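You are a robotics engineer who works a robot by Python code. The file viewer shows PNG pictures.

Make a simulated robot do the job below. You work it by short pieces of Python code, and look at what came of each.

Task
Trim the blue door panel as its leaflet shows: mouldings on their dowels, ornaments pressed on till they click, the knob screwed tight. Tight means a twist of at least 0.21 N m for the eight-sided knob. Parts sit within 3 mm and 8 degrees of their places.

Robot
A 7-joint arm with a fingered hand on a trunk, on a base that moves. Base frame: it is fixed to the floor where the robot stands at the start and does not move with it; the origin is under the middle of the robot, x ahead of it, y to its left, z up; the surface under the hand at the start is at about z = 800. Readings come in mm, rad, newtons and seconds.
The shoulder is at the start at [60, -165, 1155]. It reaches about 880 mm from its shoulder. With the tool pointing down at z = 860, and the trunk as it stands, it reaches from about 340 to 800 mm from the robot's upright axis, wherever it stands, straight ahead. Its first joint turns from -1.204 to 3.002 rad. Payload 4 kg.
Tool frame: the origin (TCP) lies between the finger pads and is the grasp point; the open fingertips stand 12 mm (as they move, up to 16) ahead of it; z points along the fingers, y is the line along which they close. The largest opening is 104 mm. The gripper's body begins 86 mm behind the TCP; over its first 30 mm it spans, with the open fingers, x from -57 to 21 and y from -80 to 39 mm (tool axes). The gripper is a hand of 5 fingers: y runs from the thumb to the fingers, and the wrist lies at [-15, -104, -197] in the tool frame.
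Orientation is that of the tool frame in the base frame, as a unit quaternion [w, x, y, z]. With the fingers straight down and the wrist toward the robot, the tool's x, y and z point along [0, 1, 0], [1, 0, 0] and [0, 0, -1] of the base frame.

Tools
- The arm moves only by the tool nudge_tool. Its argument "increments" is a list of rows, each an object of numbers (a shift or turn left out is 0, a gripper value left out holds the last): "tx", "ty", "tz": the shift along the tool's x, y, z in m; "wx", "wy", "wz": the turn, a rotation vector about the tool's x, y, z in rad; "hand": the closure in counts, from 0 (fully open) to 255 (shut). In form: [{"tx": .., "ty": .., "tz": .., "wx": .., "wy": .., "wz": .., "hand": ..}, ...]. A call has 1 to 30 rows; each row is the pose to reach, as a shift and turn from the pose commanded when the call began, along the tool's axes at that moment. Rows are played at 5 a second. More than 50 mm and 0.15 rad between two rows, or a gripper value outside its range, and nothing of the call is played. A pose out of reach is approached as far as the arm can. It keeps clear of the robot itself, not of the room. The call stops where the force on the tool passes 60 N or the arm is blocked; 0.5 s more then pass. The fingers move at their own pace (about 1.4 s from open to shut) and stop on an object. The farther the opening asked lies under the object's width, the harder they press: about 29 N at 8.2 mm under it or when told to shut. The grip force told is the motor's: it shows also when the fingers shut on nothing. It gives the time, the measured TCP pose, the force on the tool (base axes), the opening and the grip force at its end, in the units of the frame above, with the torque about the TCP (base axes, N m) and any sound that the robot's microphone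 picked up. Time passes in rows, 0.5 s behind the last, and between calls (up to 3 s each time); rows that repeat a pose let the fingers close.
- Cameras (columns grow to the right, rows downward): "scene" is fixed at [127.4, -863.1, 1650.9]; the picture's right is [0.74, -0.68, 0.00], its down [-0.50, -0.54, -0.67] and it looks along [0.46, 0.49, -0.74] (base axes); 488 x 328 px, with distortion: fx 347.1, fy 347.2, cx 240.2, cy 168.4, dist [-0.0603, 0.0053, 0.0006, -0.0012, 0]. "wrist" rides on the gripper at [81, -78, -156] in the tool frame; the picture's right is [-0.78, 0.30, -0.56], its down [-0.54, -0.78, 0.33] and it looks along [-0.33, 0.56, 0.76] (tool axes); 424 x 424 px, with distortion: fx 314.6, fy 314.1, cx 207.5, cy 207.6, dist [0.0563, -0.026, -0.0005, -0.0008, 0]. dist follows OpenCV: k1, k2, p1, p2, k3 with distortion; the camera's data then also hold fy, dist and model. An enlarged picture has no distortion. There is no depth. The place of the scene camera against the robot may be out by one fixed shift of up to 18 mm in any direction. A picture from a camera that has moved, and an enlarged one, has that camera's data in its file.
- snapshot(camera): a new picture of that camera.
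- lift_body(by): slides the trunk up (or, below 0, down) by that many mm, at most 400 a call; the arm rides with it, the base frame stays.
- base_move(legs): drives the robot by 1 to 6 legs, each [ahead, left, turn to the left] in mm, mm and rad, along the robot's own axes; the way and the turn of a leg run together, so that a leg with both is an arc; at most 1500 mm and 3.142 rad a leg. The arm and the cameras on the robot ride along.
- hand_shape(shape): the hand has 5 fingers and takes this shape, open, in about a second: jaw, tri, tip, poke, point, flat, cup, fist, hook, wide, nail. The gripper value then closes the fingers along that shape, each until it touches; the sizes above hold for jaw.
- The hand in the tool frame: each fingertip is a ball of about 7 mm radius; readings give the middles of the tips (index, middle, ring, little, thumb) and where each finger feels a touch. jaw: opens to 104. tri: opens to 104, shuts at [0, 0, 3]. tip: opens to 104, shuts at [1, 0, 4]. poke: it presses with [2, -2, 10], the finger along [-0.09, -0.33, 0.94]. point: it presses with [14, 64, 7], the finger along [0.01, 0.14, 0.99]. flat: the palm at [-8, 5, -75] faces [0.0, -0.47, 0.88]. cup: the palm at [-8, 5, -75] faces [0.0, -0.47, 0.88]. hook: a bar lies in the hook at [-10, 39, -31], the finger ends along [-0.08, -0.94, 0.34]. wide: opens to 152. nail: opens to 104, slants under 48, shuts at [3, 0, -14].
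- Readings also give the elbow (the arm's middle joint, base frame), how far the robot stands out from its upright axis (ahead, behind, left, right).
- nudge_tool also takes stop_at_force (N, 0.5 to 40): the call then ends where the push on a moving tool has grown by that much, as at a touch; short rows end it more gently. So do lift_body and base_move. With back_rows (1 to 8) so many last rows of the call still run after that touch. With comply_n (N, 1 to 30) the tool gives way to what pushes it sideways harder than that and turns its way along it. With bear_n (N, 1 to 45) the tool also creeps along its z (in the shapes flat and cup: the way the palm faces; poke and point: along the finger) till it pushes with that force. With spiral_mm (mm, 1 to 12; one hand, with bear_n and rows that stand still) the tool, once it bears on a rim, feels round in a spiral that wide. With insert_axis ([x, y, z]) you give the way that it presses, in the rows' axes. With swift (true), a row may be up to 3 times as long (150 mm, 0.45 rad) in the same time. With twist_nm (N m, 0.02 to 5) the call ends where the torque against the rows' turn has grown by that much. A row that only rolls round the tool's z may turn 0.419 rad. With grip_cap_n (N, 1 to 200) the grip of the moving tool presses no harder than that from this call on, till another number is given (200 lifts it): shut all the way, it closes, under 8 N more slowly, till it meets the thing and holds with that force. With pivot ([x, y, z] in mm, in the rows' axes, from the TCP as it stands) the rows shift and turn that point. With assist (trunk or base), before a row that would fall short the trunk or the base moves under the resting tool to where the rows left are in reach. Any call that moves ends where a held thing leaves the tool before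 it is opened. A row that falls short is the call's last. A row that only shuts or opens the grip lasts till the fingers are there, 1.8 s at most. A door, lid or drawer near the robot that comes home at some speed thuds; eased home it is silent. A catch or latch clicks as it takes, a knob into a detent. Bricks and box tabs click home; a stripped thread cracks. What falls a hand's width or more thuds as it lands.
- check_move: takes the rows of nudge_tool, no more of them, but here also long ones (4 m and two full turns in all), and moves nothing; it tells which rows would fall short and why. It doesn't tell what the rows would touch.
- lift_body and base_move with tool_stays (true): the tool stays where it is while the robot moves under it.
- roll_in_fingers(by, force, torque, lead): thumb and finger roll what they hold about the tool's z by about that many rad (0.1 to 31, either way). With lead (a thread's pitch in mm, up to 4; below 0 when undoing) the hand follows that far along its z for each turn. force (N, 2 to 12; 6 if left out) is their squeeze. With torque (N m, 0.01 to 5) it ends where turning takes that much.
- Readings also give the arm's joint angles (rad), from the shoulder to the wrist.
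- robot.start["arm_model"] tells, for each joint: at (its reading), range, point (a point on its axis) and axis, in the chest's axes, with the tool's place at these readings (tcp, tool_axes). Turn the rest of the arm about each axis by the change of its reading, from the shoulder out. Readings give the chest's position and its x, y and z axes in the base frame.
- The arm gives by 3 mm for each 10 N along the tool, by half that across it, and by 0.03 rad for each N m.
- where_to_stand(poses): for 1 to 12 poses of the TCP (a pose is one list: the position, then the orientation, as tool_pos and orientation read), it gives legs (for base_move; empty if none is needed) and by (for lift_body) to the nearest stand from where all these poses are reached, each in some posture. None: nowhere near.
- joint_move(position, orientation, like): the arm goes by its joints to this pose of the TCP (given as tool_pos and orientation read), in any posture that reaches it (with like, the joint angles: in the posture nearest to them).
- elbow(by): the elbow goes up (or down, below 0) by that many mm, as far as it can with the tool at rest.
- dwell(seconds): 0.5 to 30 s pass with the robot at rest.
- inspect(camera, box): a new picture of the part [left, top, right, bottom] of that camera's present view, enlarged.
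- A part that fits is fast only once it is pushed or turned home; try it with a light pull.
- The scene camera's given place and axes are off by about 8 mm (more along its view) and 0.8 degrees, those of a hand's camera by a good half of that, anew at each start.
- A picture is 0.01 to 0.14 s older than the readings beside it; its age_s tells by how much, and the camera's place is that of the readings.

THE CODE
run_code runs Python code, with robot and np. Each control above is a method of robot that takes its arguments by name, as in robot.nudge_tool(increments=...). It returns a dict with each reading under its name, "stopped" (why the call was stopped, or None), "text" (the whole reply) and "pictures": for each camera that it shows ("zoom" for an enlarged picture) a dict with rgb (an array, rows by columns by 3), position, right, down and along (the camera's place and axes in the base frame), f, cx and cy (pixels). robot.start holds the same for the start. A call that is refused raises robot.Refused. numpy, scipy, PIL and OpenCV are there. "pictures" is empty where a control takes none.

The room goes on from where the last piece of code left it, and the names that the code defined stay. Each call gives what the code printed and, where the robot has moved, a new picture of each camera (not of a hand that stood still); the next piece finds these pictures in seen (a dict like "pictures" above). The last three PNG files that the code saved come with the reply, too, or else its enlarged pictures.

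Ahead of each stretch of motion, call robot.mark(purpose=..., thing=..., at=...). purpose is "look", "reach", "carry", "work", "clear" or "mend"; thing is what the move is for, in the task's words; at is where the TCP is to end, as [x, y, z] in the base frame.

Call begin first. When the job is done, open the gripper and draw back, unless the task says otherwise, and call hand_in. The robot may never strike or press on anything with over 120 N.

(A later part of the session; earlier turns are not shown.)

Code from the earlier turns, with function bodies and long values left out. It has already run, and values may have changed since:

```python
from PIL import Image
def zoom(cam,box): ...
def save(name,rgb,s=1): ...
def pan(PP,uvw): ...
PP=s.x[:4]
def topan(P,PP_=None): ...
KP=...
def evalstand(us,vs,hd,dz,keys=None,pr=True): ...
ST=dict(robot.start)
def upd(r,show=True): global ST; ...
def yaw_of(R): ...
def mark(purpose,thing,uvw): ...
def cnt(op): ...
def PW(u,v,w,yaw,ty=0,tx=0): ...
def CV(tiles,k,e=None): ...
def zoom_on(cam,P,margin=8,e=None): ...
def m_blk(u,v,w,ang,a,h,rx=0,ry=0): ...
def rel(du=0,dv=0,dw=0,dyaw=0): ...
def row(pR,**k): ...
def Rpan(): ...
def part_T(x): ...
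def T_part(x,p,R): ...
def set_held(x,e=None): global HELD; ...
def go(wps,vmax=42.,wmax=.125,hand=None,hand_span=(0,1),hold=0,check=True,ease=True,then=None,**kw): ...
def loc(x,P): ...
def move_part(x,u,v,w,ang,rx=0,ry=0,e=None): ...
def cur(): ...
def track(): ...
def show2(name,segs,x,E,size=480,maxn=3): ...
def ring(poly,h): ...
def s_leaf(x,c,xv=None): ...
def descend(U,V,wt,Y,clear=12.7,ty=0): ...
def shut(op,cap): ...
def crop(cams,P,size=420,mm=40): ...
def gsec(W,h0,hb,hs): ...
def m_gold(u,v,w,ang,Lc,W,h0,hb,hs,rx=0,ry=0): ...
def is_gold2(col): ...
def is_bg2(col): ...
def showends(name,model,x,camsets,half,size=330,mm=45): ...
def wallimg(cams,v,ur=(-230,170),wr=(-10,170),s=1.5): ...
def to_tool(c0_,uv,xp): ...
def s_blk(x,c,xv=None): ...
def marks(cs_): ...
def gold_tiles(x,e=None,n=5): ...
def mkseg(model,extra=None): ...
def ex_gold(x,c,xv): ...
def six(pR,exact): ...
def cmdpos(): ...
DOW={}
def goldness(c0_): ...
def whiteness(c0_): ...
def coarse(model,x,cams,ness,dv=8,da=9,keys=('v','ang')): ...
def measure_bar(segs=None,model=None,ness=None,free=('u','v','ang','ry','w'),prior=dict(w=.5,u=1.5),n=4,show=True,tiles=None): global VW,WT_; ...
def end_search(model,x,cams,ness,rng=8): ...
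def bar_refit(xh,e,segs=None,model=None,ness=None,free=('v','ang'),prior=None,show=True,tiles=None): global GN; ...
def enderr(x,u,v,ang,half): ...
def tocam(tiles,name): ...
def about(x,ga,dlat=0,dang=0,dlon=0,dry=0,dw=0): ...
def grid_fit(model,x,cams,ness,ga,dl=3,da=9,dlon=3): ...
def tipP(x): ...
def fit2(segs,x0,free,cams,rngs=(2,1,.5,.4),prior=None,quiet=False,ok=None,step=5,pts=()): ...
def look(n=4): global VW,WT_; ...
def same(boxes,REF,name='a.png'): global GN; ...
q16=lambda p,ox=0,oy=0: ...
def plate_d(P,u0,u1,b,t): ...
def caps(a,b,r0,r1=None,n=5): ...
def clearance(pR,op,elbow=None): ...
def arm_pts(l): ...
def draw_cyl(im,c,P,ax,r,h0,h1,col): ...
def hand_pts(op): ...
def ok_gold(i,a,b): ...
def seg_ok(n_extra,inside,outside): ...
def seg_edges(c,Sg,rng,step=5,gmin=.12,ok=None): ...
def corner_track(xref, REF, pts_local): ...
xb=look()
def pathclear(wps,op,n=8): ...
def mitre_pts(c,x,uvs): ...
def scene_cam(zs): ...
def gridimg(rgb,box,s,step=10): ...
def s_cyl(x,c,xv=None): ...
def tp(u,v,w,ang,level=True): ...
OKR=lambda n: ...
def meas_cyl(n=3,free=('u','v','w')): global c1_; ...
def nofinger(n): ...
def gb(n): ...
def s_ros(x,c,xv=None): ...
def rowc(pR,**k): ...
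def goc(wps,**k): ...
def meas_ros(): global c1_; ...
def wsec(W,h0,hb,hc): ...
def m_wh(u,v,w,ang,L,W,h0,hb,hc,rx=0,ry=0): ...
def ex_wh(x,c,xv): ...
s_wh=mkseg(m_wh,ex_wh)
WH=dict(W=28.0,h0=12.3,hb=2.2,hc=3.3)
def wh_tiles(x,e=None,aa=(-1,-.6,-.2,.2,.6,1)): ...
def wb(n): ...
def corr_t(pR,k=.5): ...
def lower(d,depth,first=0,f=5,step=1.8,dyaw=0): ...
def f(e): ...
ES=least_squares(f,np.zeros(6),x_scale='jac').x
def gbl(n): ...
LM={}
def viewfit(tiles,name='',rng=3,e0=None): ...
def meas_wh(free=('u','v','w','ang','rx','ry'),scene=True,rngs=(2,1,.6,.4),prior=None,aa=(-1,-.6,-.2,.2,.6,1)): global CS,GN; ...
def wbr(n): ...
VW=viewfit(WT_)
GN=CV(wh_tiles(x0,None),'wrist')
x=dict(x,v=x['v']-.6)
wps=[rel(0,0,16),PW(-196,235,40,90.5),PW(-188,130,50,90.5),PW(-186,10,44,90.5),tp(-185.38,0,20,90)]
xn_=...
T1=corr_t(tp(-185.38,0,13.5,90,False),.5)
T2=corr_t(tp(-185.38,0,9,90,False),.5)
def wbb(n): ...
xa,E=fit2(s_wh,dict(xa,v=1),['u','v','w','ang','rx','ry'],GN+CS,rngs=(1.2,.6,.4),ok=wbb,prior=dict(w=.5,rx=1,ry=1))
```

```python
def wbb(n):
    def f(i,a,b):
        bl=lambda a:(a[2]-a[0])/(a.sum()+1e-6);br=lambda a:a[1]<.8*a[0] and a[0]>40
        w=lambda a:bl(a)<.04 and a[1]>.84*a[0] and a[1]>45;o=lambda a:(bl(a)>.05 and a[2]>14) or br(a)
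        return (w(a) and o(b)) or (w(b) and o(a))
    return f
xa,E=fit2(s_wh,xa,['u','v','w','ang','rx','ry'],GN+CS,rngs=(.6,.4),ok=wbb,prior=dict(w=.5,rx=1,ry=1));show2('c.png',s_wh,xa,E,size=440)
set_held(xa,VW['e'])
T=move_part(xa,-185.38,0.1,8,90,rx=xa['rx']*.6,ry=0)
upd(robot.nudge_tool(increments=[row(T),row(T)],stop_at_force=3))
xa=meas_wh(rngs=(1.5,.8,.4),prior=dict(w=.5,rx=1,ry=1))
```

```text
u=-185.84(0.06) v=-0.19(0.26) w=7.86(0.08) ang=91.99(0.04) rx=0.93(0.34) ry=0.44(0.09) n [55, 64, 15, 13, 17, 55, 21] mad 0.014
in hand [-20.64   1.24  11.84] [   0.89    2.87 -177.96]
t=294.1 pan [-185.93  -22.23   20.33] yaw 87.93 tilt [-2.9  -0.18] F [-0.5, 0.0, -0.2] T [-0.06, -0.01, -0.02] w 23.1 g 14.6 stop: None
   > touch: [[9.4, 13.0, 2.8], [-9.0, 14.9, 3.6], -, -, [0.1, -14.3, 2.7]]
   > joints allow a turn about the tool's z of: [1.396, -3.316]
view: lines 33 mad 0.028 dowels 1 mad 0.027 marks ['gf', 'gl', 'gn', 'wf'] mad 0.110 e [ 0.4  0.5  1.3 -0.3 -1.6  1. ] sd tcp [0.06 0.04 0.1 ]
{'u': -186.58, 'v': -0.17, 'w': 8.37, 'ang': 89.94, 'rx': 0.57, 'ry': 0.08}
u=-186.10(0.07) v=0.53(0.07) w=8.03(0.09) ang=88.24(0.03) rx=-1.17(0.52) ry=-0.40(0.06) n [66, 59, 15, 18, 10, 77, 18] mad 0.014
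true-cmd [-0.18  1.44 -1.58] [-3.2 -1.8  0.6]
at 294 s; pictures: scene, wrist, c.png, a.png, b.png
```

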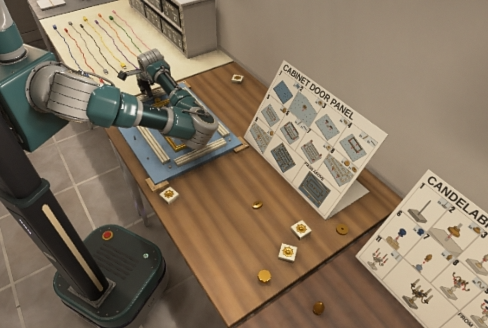

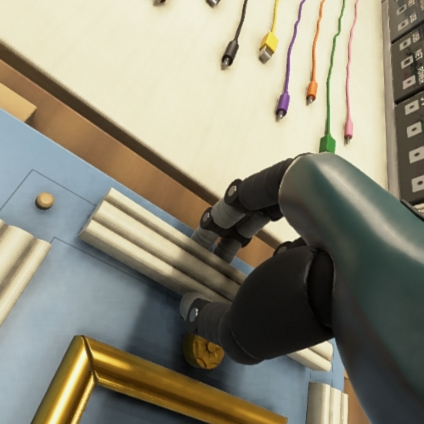

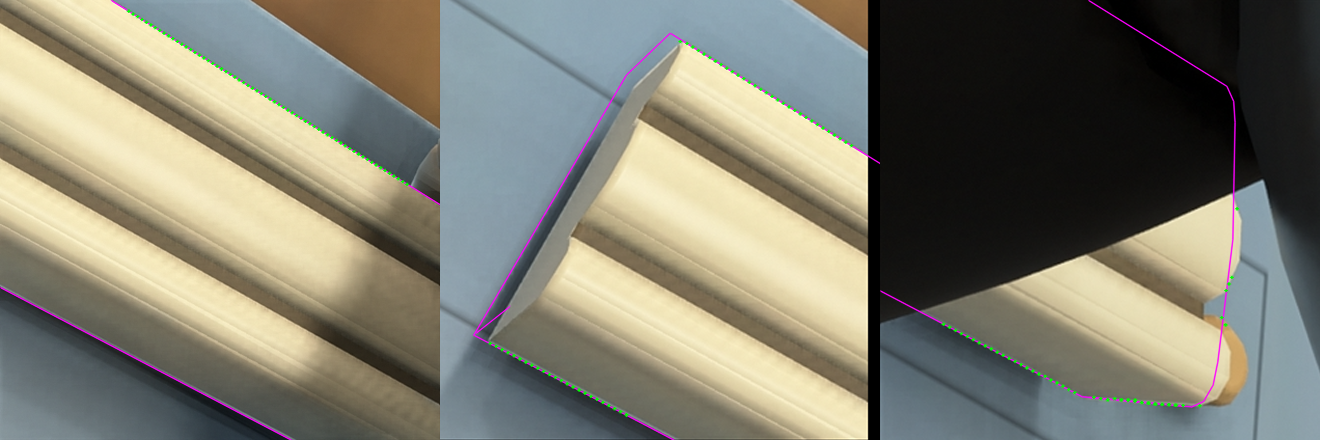

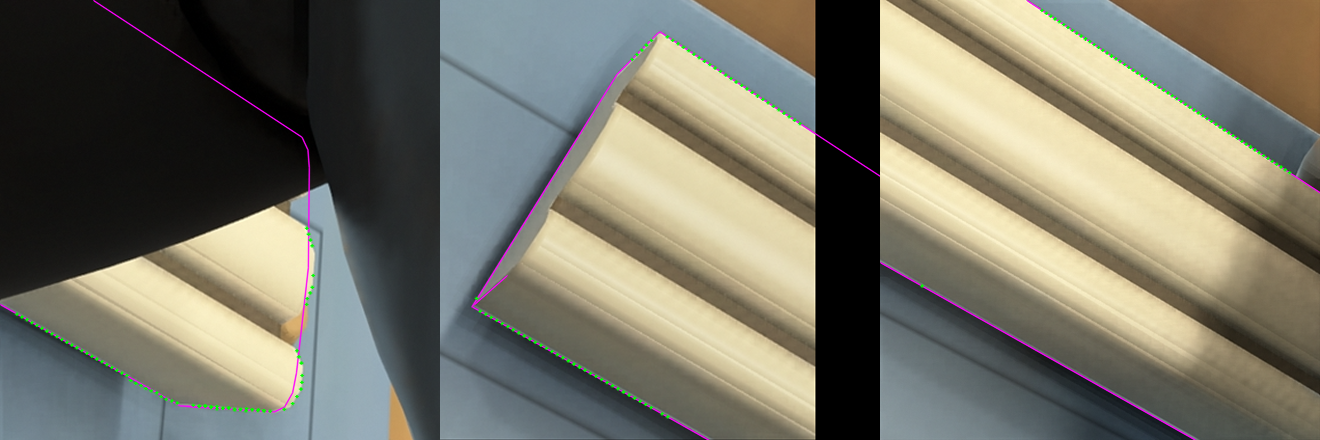

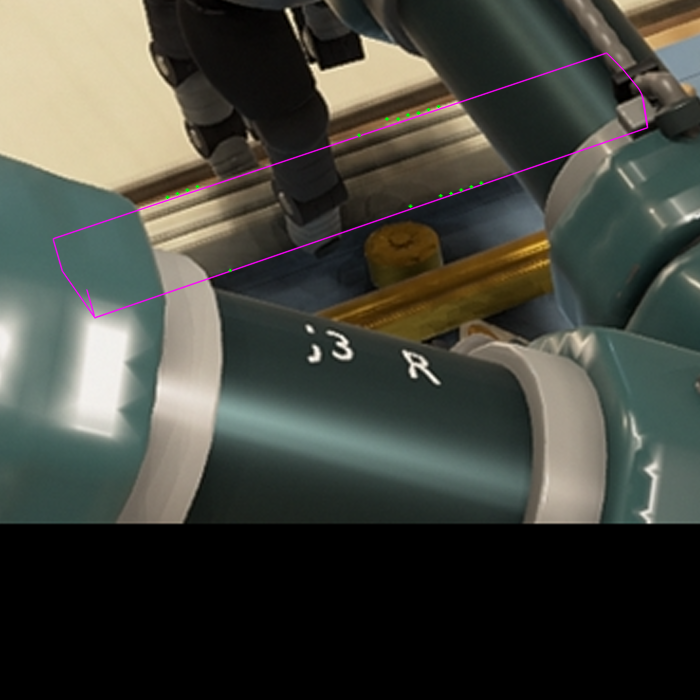

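```python
set_held(xa,VW['e'])
rows=[row(move_part(xa,-185.45,0.1,w_,89.8,rx=xa['rx']*.8,ry=xa['ry']*.5)) for w_ in (7.8,7.4,6.2,5,3.5,2,.5,-1)]
upd(robot.nudge_tool(increments=rows,stop_at_force=5))
xa=meas_wh(rngs=(2,1,.6,.4),prior=dict(w=.5,rx=1,ry=1))
```

```text
in hand [-21.34   0.79  12.22] [  -0.93    2.4  -179.67]
t=296.1 pan [-184.3   -22.45   11.6 ] yaw 89.44 tilt [-2.77  0.09] F [0.2, 1.2, 3.2] T [0.0, 0.03, 0.02] w 23.1 g 14.0 stop: None
   > touch: [[10.2, 15.4, 6.1], [-8.5, 13.8, 3.6], -, -, [0.3, -15.6, 3.1]]
   > joints allow a turn about the tool's z of: [1.92, -3.142]
view: lines 29 mad 0.015 dowels 2 mad 0.048 marks ['gl', 'gn', 'wf'] mad 0.102 e [ 0.8  0.2  0.5 -0.7 -1.7  0.7] sd tcp [0.06 0.03 0.09]
{'u': -185.06, 'v': 0.13, 'w': 0.21, 'ang': 89.75, 'rx': -0.93, 'ry': -0.29}
u=-184.49(0.12) v=0.17(0.13) w=1.17(0.18) ang=90.36(0.06) rx=-2.35(0.50) ry=0.50(0.11) n [32, 61, 22, 15, 5, 34, 7] mad 0.014
true-cmd [ 0.05  1.34 -0.4 ] [-1.7 -1.7 -0.2]
at 296 s; pictures: scene, wrist, a.png, b.png
```

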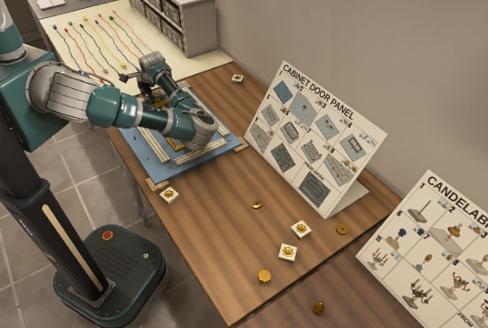

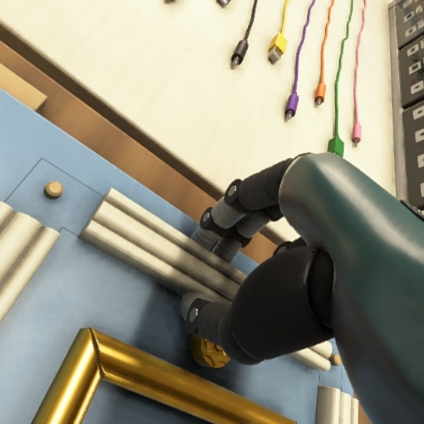

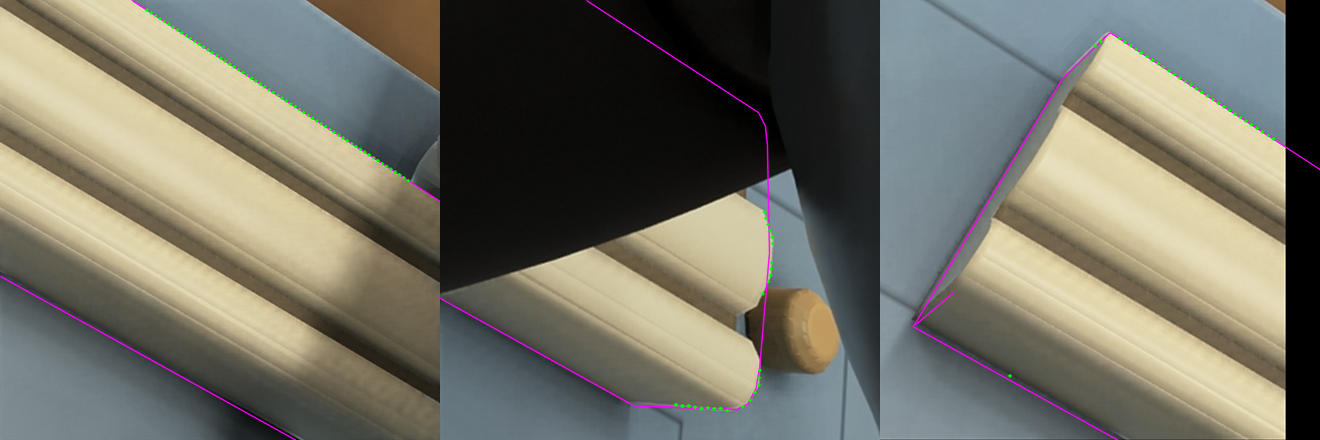

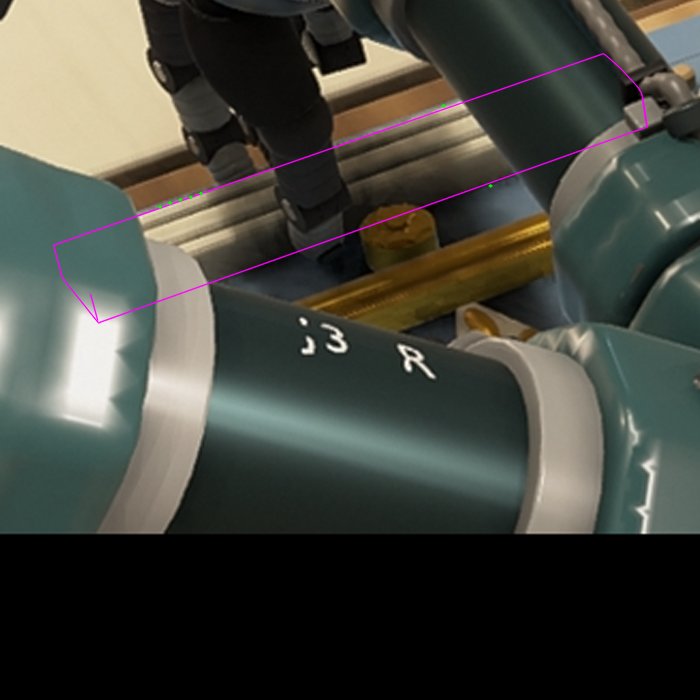

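```python
print(xb)
XB=dict(u=-122.6,v=355,w=-18.2,ang=41.5,a=20.5,h=16.5)
def blk_tool(x,Y,w,dy=2.9): t=np.radians(Y);return PW(x['u']+dy*np.sin(t),x['v']-dy*np.cos(t),w,Y)
mark('clear','white moulding',[-185,-22,40])
upd(robot.nudge_tool(increments=[row(rel(0,0,1.2),hand=cnt(34)),row(rel(0,0,2),hand=cnt(34))]))
Y=-3.5
wps=[rel(0,0,14),PW(-183,-8,46,86),PW(-152,170,58,40),blk_tool(XB,Y,26)]
pathclear(wps,66);go(wps+[blk_tool(XB,Y,-5)],check='only')
mark('reach','corner block',[-122.6,352,-5])
go(wps,hand=cnt(66),hand_span=(.4,1),hold=1);print(ST['joint angles'],topan(np.array(ST['elbow'])),ST['fingertips'])
def ex_blk(x,c,xv):
    a=x['a'];p,R=part_T(xv);o=R.T@(c['position']-p);S=[]
    if abs(o[0])>a+3: s=np.sign(o[0]);S.append([[s*(a-.3),-a,x['h']-.3],[s*(a-.3),a,x['h']-.3]])
    if abs(o[1])>a+3: s=np.sign(o[1]);S.append([[-a,s*(a-.3),x['h']-.3],[a,s*(a-.3),x['h']-.3]])
    return loc(x,np.array(S).reshape(-1,2,3))
s_b=mkseg(m_blk,ex_blk)
c1_=CV([zoom_on('wrist',m_blk(**XB),margin=10)],'wrist')[0];cs=CV([zoom_on('scene',m_blk(**XB),margin=10)],'scene',ES)[0]
x,E=fit2(s_b,XB,['u','v','ang','a','h'],[c1_],rngs=(3,1.5,.8,.5));show2('a.png',s_b,x,E,size=640)
x2,E=fit2(s_b,XB,['u','v','ang'],[cs],rngs=(3,1.5,.8));show2('b.png',s_b,x2,E)
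```

```text
{'W': 16.05, 'h0': 10.0, 'hb': 2.9, 'hs': 0.8861044578482253, 'u': np.float64(-0.35284189534348176), 'v': np.float64(-61.807326801308065), 'w': np.float64(-0.1074609243219129), 'ang': np.float64(179.96808387502267), 'Lc': 126.9, 'rx': np.float64(0.053855672977838075), 'ry': np.float64(0.19165012418062133)}
t=297.0 pan [-184.6   -22.27   12.24] yaw 89.41 tilt [-2.7   0.05] F [0.8, 0.4, -0.3] T [0.01, 0.01, 0.03] w 29.4 g 0.0 stop: None
   > joints allow a turn about the tool's z of: [1.571, -3.142]
[array([334., 809., 408.]), array([333., 808., 390.]), array([275., 781., 211.]), array([251., 781.,  25.])]
17 every row is in reach
t=300.9 pan [-122.02  352.82   25.73] yaw -3.31 tilt [-0.15 -0.19] F [-0.7, 0.1, -0.1] T [0.0, -0.01, -0.01] w 65.1 g 0.1 stop: None
   > joints allow a turn about the tool's z of: [0.349, -1.047]
[1.152, 0.312, -0.869, 0.742, 0.391, -1.196, 0.918] [ 99.008   4.351 221.883] [[9.0, 39.2, 4.0], [-9.9, 40.5, 4.0], [-25.7, -6.2, -56.2], [-36.3, -7.8, -61.8], [0.3, -40.9, 2.7]]
u=-122.93(0.03) v=354.59(0.03) ang=41.33(0.06) a=21.00(0.02) h=15.72(0.08) n [256] mad 0.050
u=-122.93(0.06) v=354.81(0.06) ang=41.29(0.19) n [57] mad 0.167
at 301 s; pictures: scene, wrist, a.png, b.png
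```

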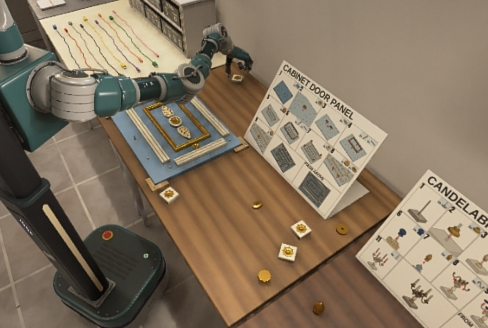

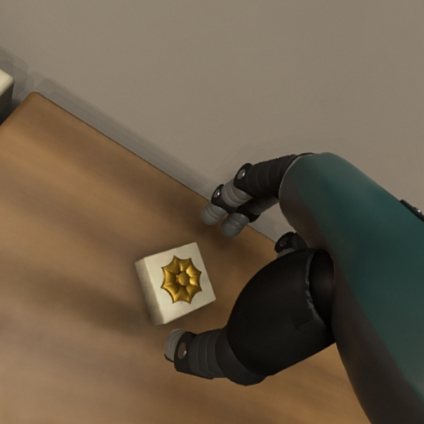

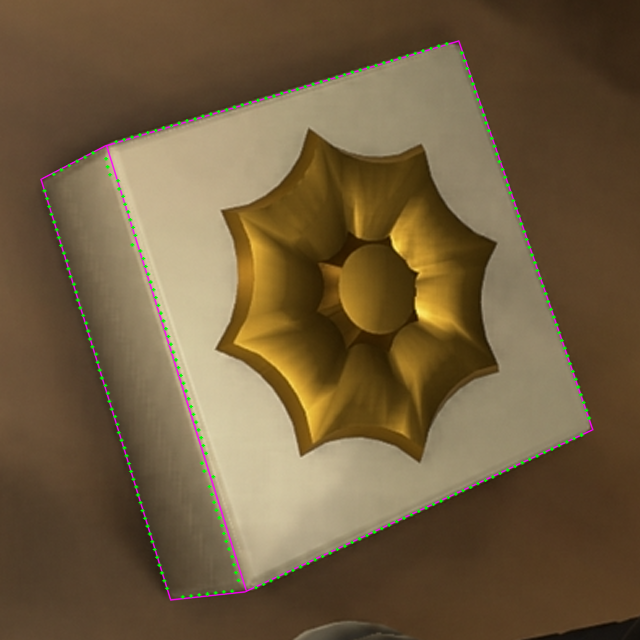

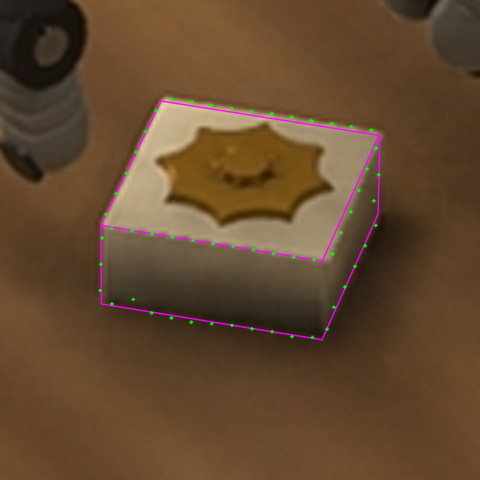

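```python
XB.update(u=-122.9,v=354.6,ang=41.3,a=21.,h=16.1);Y=-3.7
def blk_down(XB,Y,wt=-18.2):
    global c1_
    d=topan(cur()[0])-topan(cmdpos());T=dict(XB,u=XB['u']-.5*d[0],v=XB['v']-.5*d[1])
    goc([blk_tool(T,Y,wt+13.5+w_) for w_ in (24,17,10,5,2,0,0)],stop_at_force=2.5)
    return blk_see(XB)
def blk_see(XB,free=('u','v','w','ang'),rngs=(2.5,1.2,.6,.4)):
    global c1_
    c1_=CV([zoom_on('wrist',m_blk(**XB),margin=10)],'wrist')[0]
    x,E=fit2(s_b,XB,list(free),[c1_],rngs=rngs);show2('a.png',s_b,x,E,size=640)
    p,R=cur();print('in tool',(R.T@(pan(PP,[x['u'],x['v'],x['w']])-p)).round(2),'rel ang %.2f'%((x['ang']-yaw_of(R))%90-45),ST['fingertips']);return x
x=blk_down(XB,Y)
```

```text
t=303.4 pan [-122.94  349.52   -5.27] yaw -3.83 tilt [-0.17 -0.13] F [-0.4, 0.0, 0.6] T [-0.04, -0.02, 0.0] w 65.2 g 0.0 stop: None
   > joints allow a turn about the tool's z of: [0.349, -1.047]
u=-121.24(0.06) v=354.23(0.05) w=-19.00(0.12) ang=41.39(0.07) n [238] mad 0.061
in tool [-1.34  4.84 13.72] rel ang 0.22 [[9.0, 39.2, 4.0], [-9.2, 39.8, 2.7], [-25.7, -6.2, -56.2], [-36.3, -7.8, -61.8], [0.3, -40.9, 2.7]]
at 303 s; pictures: scene, wrist, a.png
```

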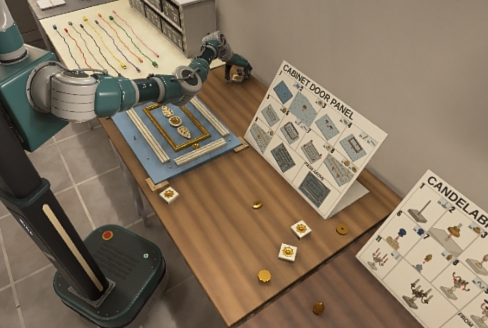

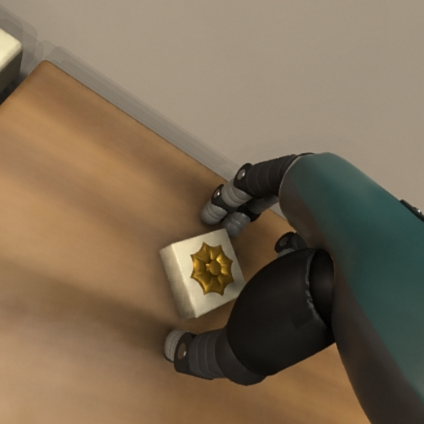

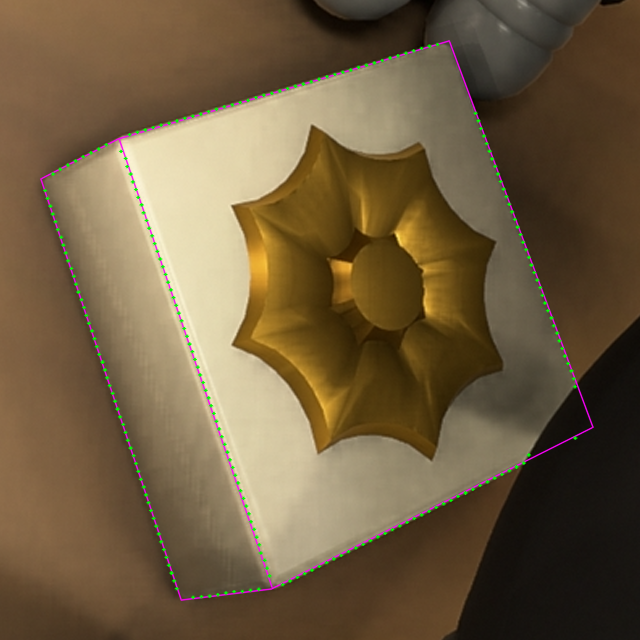

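```python
XB=x
d=dict(tx=-.0011,ty=.0012)
upd(robot.nudge_tool(increments=[dict(d),dict(d),dict(d,hand=cnt(43)),dict(d,hand=cnt(43))],grip_cap_n=12))
p,R=cur();x0=T_part(XB,p+R@np.array([-.3,2.9,13.6]),Rpan());x0.update(rx=0,ry=0,ang=XB['ang'])
x=blk_see(x0)
```

```text
t=305.5 pan [-123.15  353.24   -4.43] yaw -3.80 tilt [-0.17 -0.18] F [0.5, -0.1, 0.3] T [0.0, -0.01, -0.01] w 44.5 g 8.2 stop: None
   > mean force: [0.02, -0.22, 0.06]
   > touch: [[6.2, 25.4, 4.5], [-5.7, 27.5, 6.0], -, -, [0.3, -25.6, 3.3]]
   > joints allow a turn about the tool's z of: [0.349, -0.873]
u=-123.02(0.06) v=358.25(0.05) w=-18.63(0.12) ang=39.75(0.08) n [232] mad 0.076
in tool [ 0.25  5.06 14.18] rel ang -1.45 [[9.4, 28.3, 4.2], [-9.4, 28.8, 3.9], [-25.3, -7.2, -62.3], [-35.6, -6.3, -67.1], [-0.7, -31.8, 3.6]]
at 305 s; pictures: scene, wrist, a.png
```

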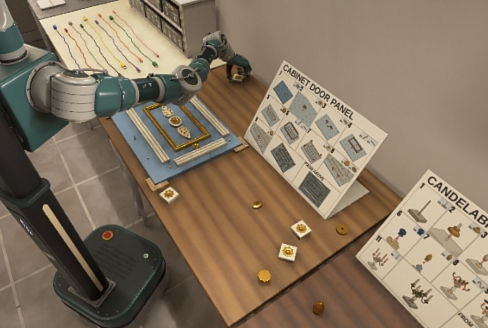

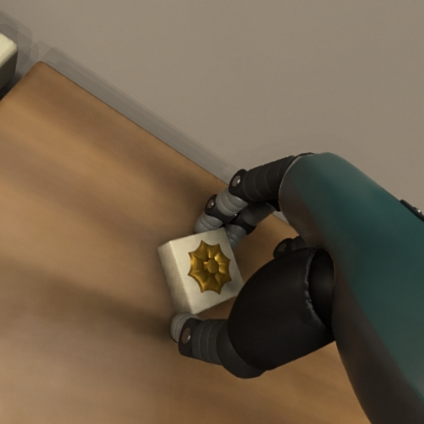

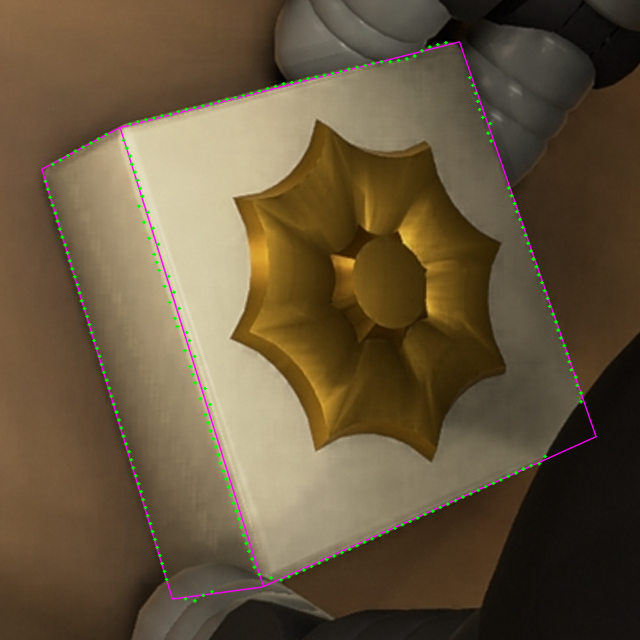

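```python
set_held(x)
LM['wl']=(s_wh,dict(u=-185.38,v=0,w=0,ang=90,L=187.5,rx=0,ry=0,**WH),wb)
cP=CV([zoom('scene',b) for b in ([100,75,190,135],[110,125,200,185])],'scene',ES)
for k,fr in (('wl',['u','v','ang']),('wn',['u','v','ang'])):
    xx,E=fit2(s_wh,LM[k][1],fr,cP,rngs=(1.5,.8,.6),ok=wb,prior=dict(u=.3,v=.3,ang=.2));LM[k]=(s_wh,xx,wb)
wps=[rel(0,0,14),PW(-128,335,34,0),PW(-168,190,48,32),tp(-186.8,116.6,23,90)]
go(wps+[tp(-185.4,115.2,0,90)],check='only')
mark('carry','corner block',[-182,112,14])
go(wps,hold=1);print(ST['joint angles'],topan(np.array(ST['elbow'])))
def meas_blk(rngs=(2.5,1.2,.6,.4),prior=None,scene=True):
    global c1_,CS
    xh=look(4);c1_=CV([zoom_on('wrist',m_blk(**xh),margin=10,e=VW['e'])],'wrist',VW['e'])[0]
    CS=CV([zoom_on('scene',m_blk(**xh),margin=10)],'scene',ES)
    x,E=fit2(s_b,xh,['u','v','w','ang','rx','ry'],[c1_]+(CS if scene else []),rngs=rngs,prior=prior or dict(w=.7,rx=2,ry=2));show2('a.png',s_b,x,E,size=640,maxn=2);track();return x
xa=meas_blk()
```

```text
in hand [ 0.25  5.06 14.18] [   0.25   -0.   -136.45]
u=-184.84(0.17) v=0.11(0.29) ang=90.22(0.14) n [15] mad 0.067
u=0.04(0.08) v=-115.95(0.02) ang=-0.08(0.01) n [65, 109] mad 0.152
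10 every row is in reach
t=308.4 pan [-181.53  110.42   36.17] yaw 46.59 tilt [0.05 0.05] F [-0.6, 0.4, -0.3] T [-0.01, 0.02, -0.01] w 45.5 g 8.9 stop: None
   > touch: [[7.1, 27.0, 4.0], [-5.6, 26.6, 4.4], -, -, [1.8, -25.7, 2.4]]
   > joints allow a turn about the tool's z of: [1.222, -3.142]
[0.876, 0.59, -0.956, 1.745, 0.665, -1.279, 0.609] [206.977 -20.31  168.783]
view: lines 0 mad 0.000 dowels 0 mad 0.000 marks ['gf', 'gl', 'wf', 'wl'] mad 0.106 e [0.5 0.3 1.4 0.7 0.3 0.1] sd tcp [0.12 0.18 0.33]
{'u': -185.33, 'v': 114.97, 'w': 21.19, 'ang': 90.14, 'rx': 0.35, 'ry': -0.03}
u=-185.43(0.06) v=114.04(0.08) w=22.20(0.11) ang=89.93(0.10) rx=0.31(0.21) ry=2.27(0.09) n [228, 5] mad 0.042
true-cmd [ 1.02 -1.22 -1.54] [0.1 1.3 2.6]
at 308 s; pictures: scene, wrist, a.png
```

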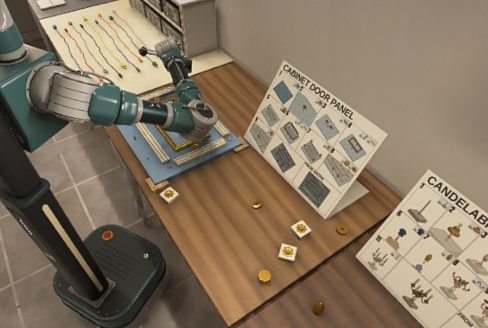

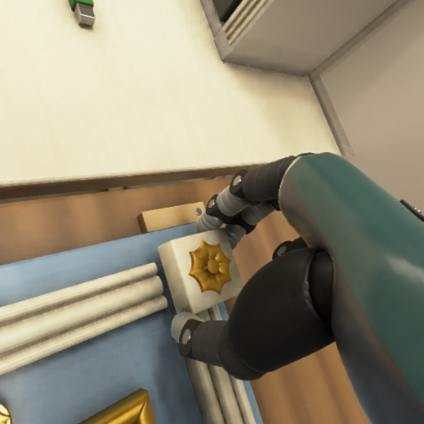

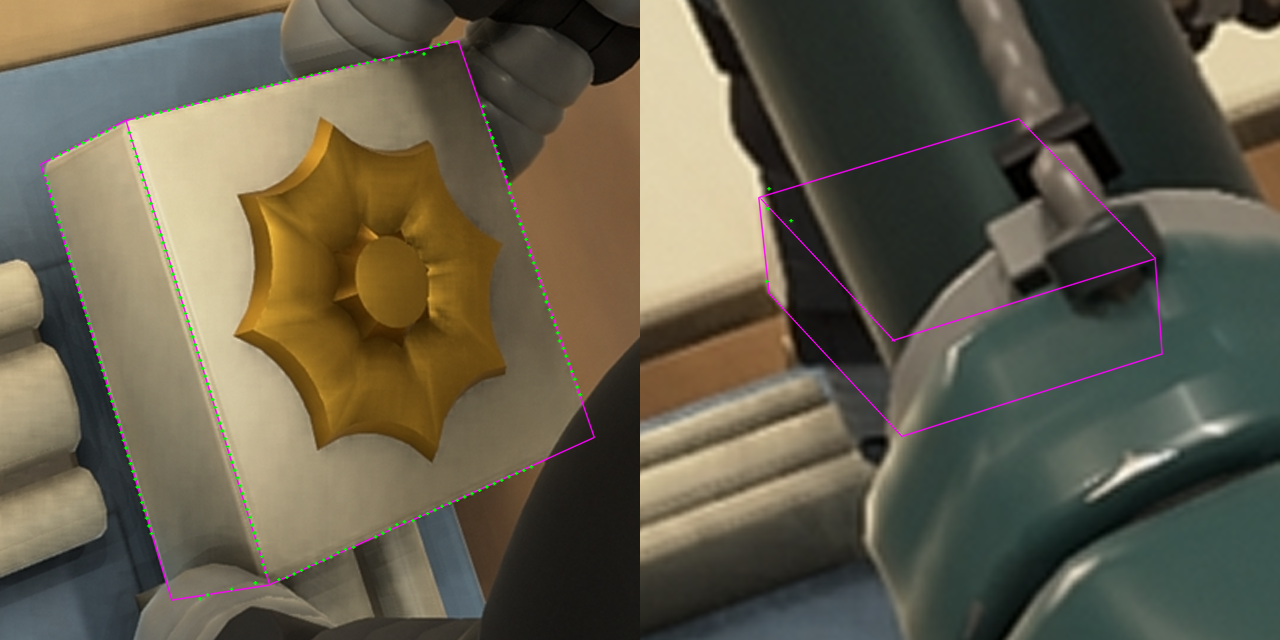

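```python
xa=dict(xa,ry=1.7,v=114.3,w=21.9);set_held(xa,VW['e']);DOW.pop('b-11',None)
Ts_=[corr_t(tp(-186.8,116.8,w_,90,False),.6) for w_ in (19,15.5,12,9,9)]
goc(Ts_,stop_at_force=3)
xa=meas_blk(scene=False,rngs=(1.5,.8,.4),prior=dict(w=.4,rx=1,ry=1))
save('b.png',zoom('wrist',[120,220,250,350])['rgb'],2)
```

```text
in hand [ 0.81  4.67 13.47] [   0.21    1.73 -136.67]
t=309.8 pan [-182.21  114.64   21.76] yaw 46.45 tilt [-1.3   0.89] F [0.3, -0.7, -0.3] T [0.0, -0.03, 0.01] w 45.5 g 9.8 stop: None
   > touch: [[7.1, 27.8, 3.8], [-5.8, 26.9, 5.0], -, -, [1.6, -26.2, 3.2]]
   > joints allow a turn about the tool's z of: [2.618, -3.142]
view: lines 0 mad 0.000 dowels 0 mad 0.000 marks ['gf', 'gl', 'wf', 'wl'] mad 0.132 e [-0.3 -1.   0.1  1.5 -0.4  0.6] sd tcp [0.13 0.19 0.33]
{'u': -187.49, 'v': 117.58, 'w': 8.46, 'ang': 89.8, 'rx': 0.05, 'ry': 0.17}
u=-187.48(0.06) v=117.40(0.13) w=8.69(0.16) ang=89.79(0.12) rx=-0.02(0.23) ry=0.63(0.11) n [187] mad 0.046
true-cmd [ 0.12 -0.02 -1.48] [-2.8  0.8 -3.4]
at 310 s; pictures: scene, wrist, a.png, b.png
```

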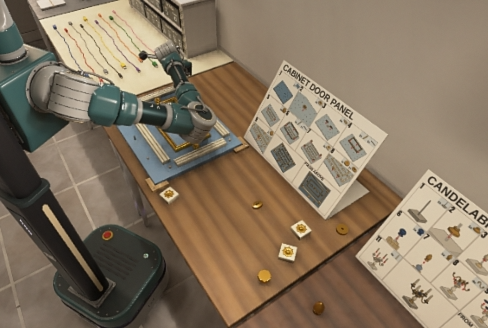

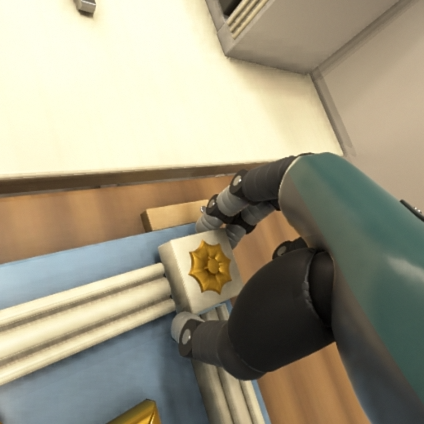

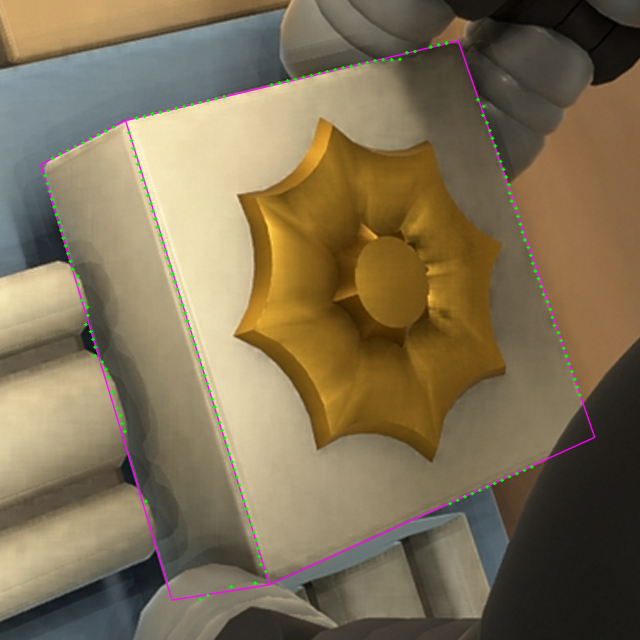

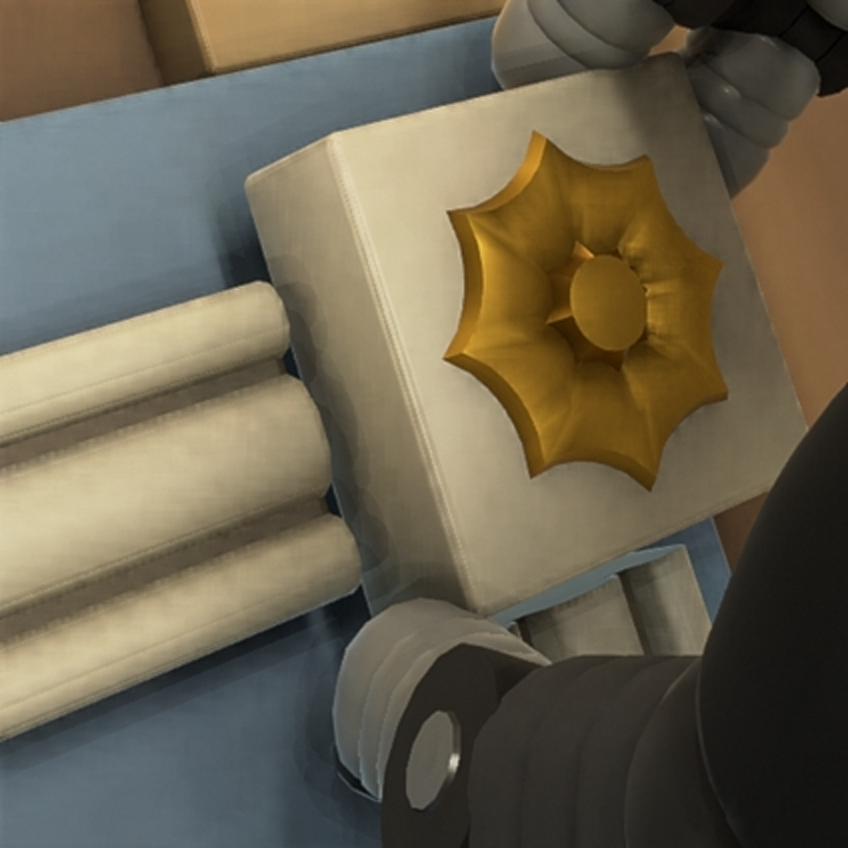

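```python
set_held(xa,VW['e'])
rows=[row(rel(1.0,-1.1,-.4)),row(rel(1.9,-2.1,-1.0)),row(rel(1.9,-2.1,-1.6))]+[row(rel(1.9,-2.1,-d_)) for d_ in (3,4.5,6,7.5,9,10.2)]
upd(robot.nudge_tool(increments=rows,stop_at_force=7))
xa=meas_blk(scene=False,rngs=(1.5,.8,.4),prior=dict(w=.4,rx=1,ry=1))
```

```text
in hand [ 0.92  4.54 13.24] [   0.13    2.19 -136.68]
t=311.9 pan [-180.96  113.71   14.01] yaw 46.56 tilt [-1.27  1.03] F [-1.6, 0.0, 1.7] T [-0.01, 0.02, -0.01] w 45.6 g 8.9 stop: None
   > touch: [[6.9, 27.3, 3.2], [-5.3, 26.8, 5.5], -, -, [2.5, -26.1, 2.7]]
   > joints allow a turn about the tool's z of: [2.618, -3.142]
view: lines 0 mad 0.000 dowels 0 mad 0.000 marks ['gf', 'gl', 'wf', 'wl'] mad 0.115 e [-0.3  0.1  0.3  0.4 -0.7  0.8] sd tcp [0.13 0.19 0.31]
{'u': -185.08, 'v': 116.36, 'w': 0.31, 'ang': 89.86, 'rx': 0.06, 'ry': 0.6}
u=-185.11(0.06) v=115.88(0.12) w=0.69(0.14) ang=89.09(0.11) rx=-0.04(0.20) ry=0.72(0.10) n [197] mad 0.037
true-cmd [0.42 0.84 0.33] [-2.1  2.5 -2.2]
at 312 s; pictures: scene, wrist, a.png
```

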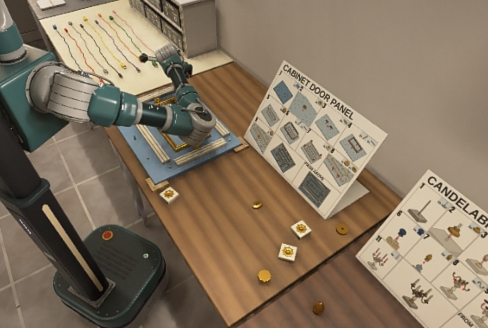

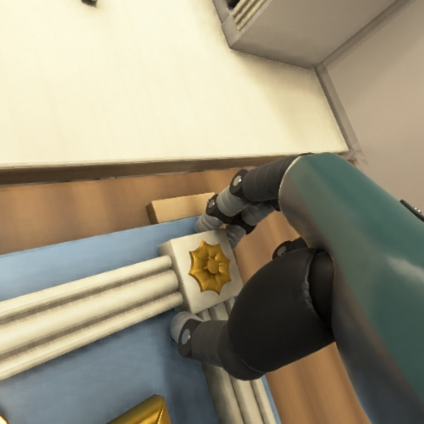

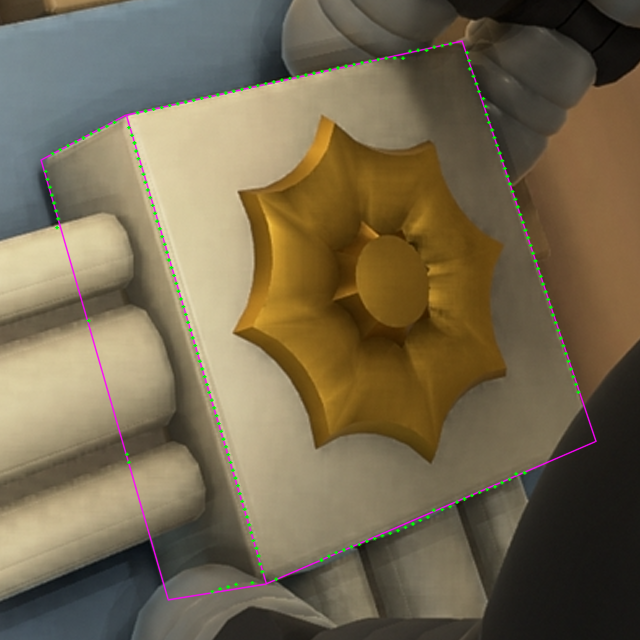

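```python
mark('work','corner block',[-181,113,12])
rows=[row(rel(0,-.3,-d_,.3)) for d_ in (.8,1.6,2.4,2.4)]
upd(robot.nudge_tool(increments=rows,stop_at_force=12))
xa=meas_blk(scene=False,rngs=(1.5,.8,.4),prior=dict(w=.4,rx=1,ry=1))
```

```text
t=313.2 pan [-180.27  112.99   13.1 ] yaw 47.21 tilt [-1.34  1.02] F [2.1, 0.0, 3.3] T [-0.02, 0.01, 0.07] w 45.1 g 5.9 stop: None
   > touch: [[5.5, 25.5, 3.7], [-5.5, 25.6, 4.3], -, -, [1.4, -26.5, 3.9]]
   > joints allow a turn about the tool's z of: [1.396, -3.142]
   > heard: snap
view: lines 0 mad 0.000 dowels 0 mad 0.000 marks ['gf', 'gl', 'wf', 'wl'] mad 0.119 e [-0.8 -0.8  1.2  1.6 -1.2  1.7] sd tcp [0.13 0.2  0.3 ]
{'u': -185.81, 'v': 115.9, 'w': -1.27, 'ang': 90.52, 'rx': 0.09, 'ry': 0.57}
u=-185.39(0.06) v=114.53(0.15) w=0.59(0.17) ang=89.74(0.12) rx=-0.44(0.21) ry=0.95(0.11) n [200] mad 0.039
true-cmd [-0.1   0.89  1.35] [-1.7  2.9  4.1]
at 313 s; pictures: scene, wrist, a.png
```

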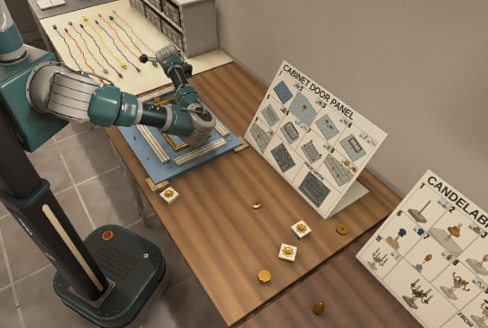

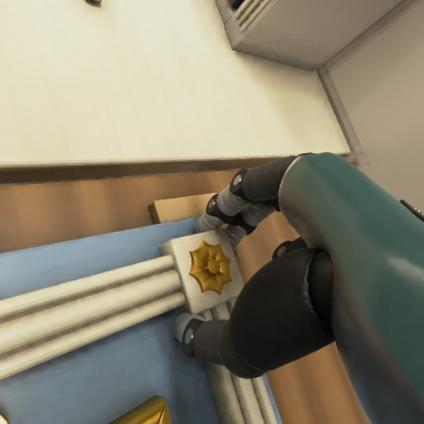

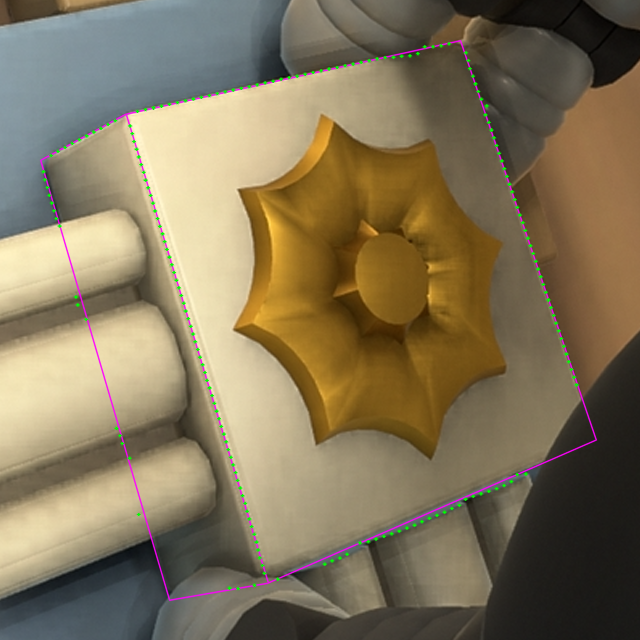

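```python
upd(robot.nudge_tool(increments=[row(rel(0,0,2.2)),row(rel(0,0,4.2)),row(rel(0,0,4.2)),row(rel(0,0,4.2))],stop_at_force=8))
BL={}
for k,x0 in (('b1',dict(u=282,v=-164,ang=11)),('b2',dict(u=598,v=90,ang=0)),('b3',dict(u=633,v=12,ang=39))):
    x0=dict(x0,w=-18.2,a=21.,h=16.1);cs=CV([zoom_on('scene',m_blk(**x0),margin=10)],'scene',ES)
    x,E=fit2(s_b,x0,['u','v','ang'],cs,rngs=(6,3,1.5,.8));BL[k]=x;show2(k+'.png',s_b,x,E,size=300)
save('a.png',np.hstack([np.array(Image.open(k+'.png')) for k in BL]))
for k in BL: __import__('os').remove(k+'.png')
KP.update({'pFR':(183,113,14,-45,0),'pNL':(-183,-113,14,135,0),'pNR':(183,-113,14,-135,0)})
for k,x in BL.items():
    for j in range(-2,3): Y=(x['ang']+45)%90+90*j;KP['%s%+d'%(k,round(Y))]=(x['u'],x['v'],-5,Y,0)
keys=['pFR','pNL','pNR']+[k for k in KP if k[:2] in BL and len(k)>2]
print(' '*8+' '.join('%6s'%k for k in keys))
for dz in (10,100,200,260):
    o=evalstand(167,-306,29,dz,keys=keys,pr=False);print('%-8s'%dz+' '.join('%6.2f'%o[k] if o[k]>=0 else '     -' for k in keys))
```

```text
t=314.5 pan [-180.82  113.32   15.04] yaw 47.09 tilt [-1.27  0.9 ] F [2.9, -1.2, -0.5] T [-0.02, 0.0, 0.06] w 43.2 g 4.9 stop: None
   > mean force: [2.34, -1.12, -0.57]
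   > touch: [[5.5, 26.3, 4.1], [-5.7, 26.3, 3.8], -, -, [3.6, -26.4, 3.6]]
   > joints allow a turn about the tool's z of: [2.618, -3.142]
   > heard: pop
u=280.38(0.03) v=-166.59(0.03) ang=12.51(0.11) n [83] mad 0.049
u=596.44(0.03) v=87.79(0.03) ang=-1.15(0.10) n [97] mad 0.058
u=632.15(0.03) v=10.05(0.03) ang=38.22(0.08) n [93] mad 0.029
           pFR    pNL    pNR b1-122  b1-32  b1+58 b1+148 b1+238 b2-136  b2-46  b2+44 b2+134 b2+224  b3-97   b3-7  b3+83 b3+173 b3+263
10        0.37   0.63   0.19      -      -   0.12   0.27      -   0.77   0.77   0.72      -   0.77   0.63   0.64      -   0.25   0.63
100       0.53   0.78   0.36   0.21   0.05   0.32   0.46   0.21   0.73   0.89   0.32      -   0.73   0.67   0.88      -      -   0.67
200       0.64   0.88   0.52   0.42   0.39   0.61   0.68   0.42      -   0.93      -      -      -   0.85   0.81      -      -   0.85
260       0.67   0.80   0.48   0.42   0.50   0.82   0.68   0.42      -   0.72      -      -      -   0.74   0.38      -      -   0.74
at 314 s; pictures: scene, wrist, a.png
```

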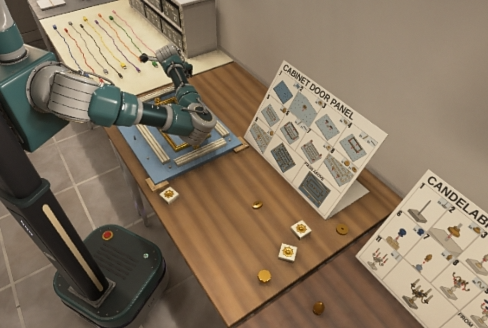

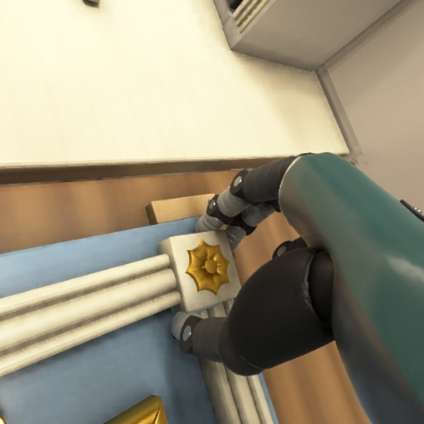

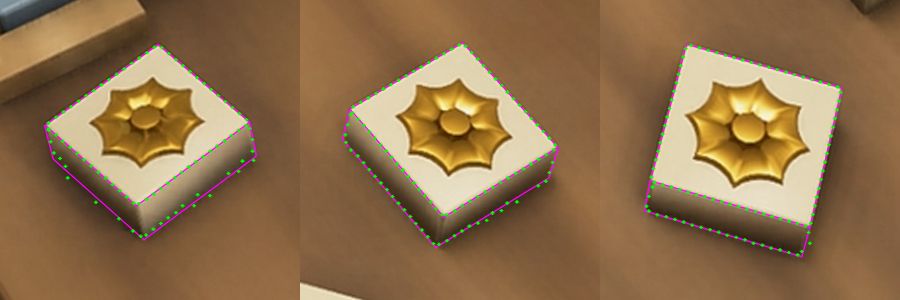

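```python
xa=meas_blk(scene=False,rngs=(2.5,1.5,.8,.4),prior=dict(w=.7,rx=2,ry=2));print(ST['fingertips'])
save('b.png',zoom('wrist',[140,205,270,345])['rgb'],2)
```

```text
view: lines 0 mad 0.000 dowels 0 mad 0.000 marks ['gf', 'gl', 'wf', 'wl'] mad 0.186 e [-0.3  0.6  2.1  1.4  0.6 -0.2] sd tcp [0.14 0.19 0.31]
{'u': -184.87, 'v': 117.32, 'w': 0.03, 'ang': 90.43, 'rx': -0.04, 'ry': 0.58}
u=-185.16(0.06) v=115.92(0.15) w=0.08(0.18) ang=86.09(0.12) rx=-0.28(0.24) ry=0.03(0.11) n [165] mad 0.032
true-cmd [ 0.79  2.37 -1.38] [-1.6  0.6  2.6]
[[8.0, 29.9, 4.0], [-9.4, 28.8, 3.9], [-25.0, -4.1, -66.4], [-36.4, -5.8, -69.9], [-0.2, -29.7, 2.7]]
at 314 s; pictures: scene, wrist, a.png, b.png
```

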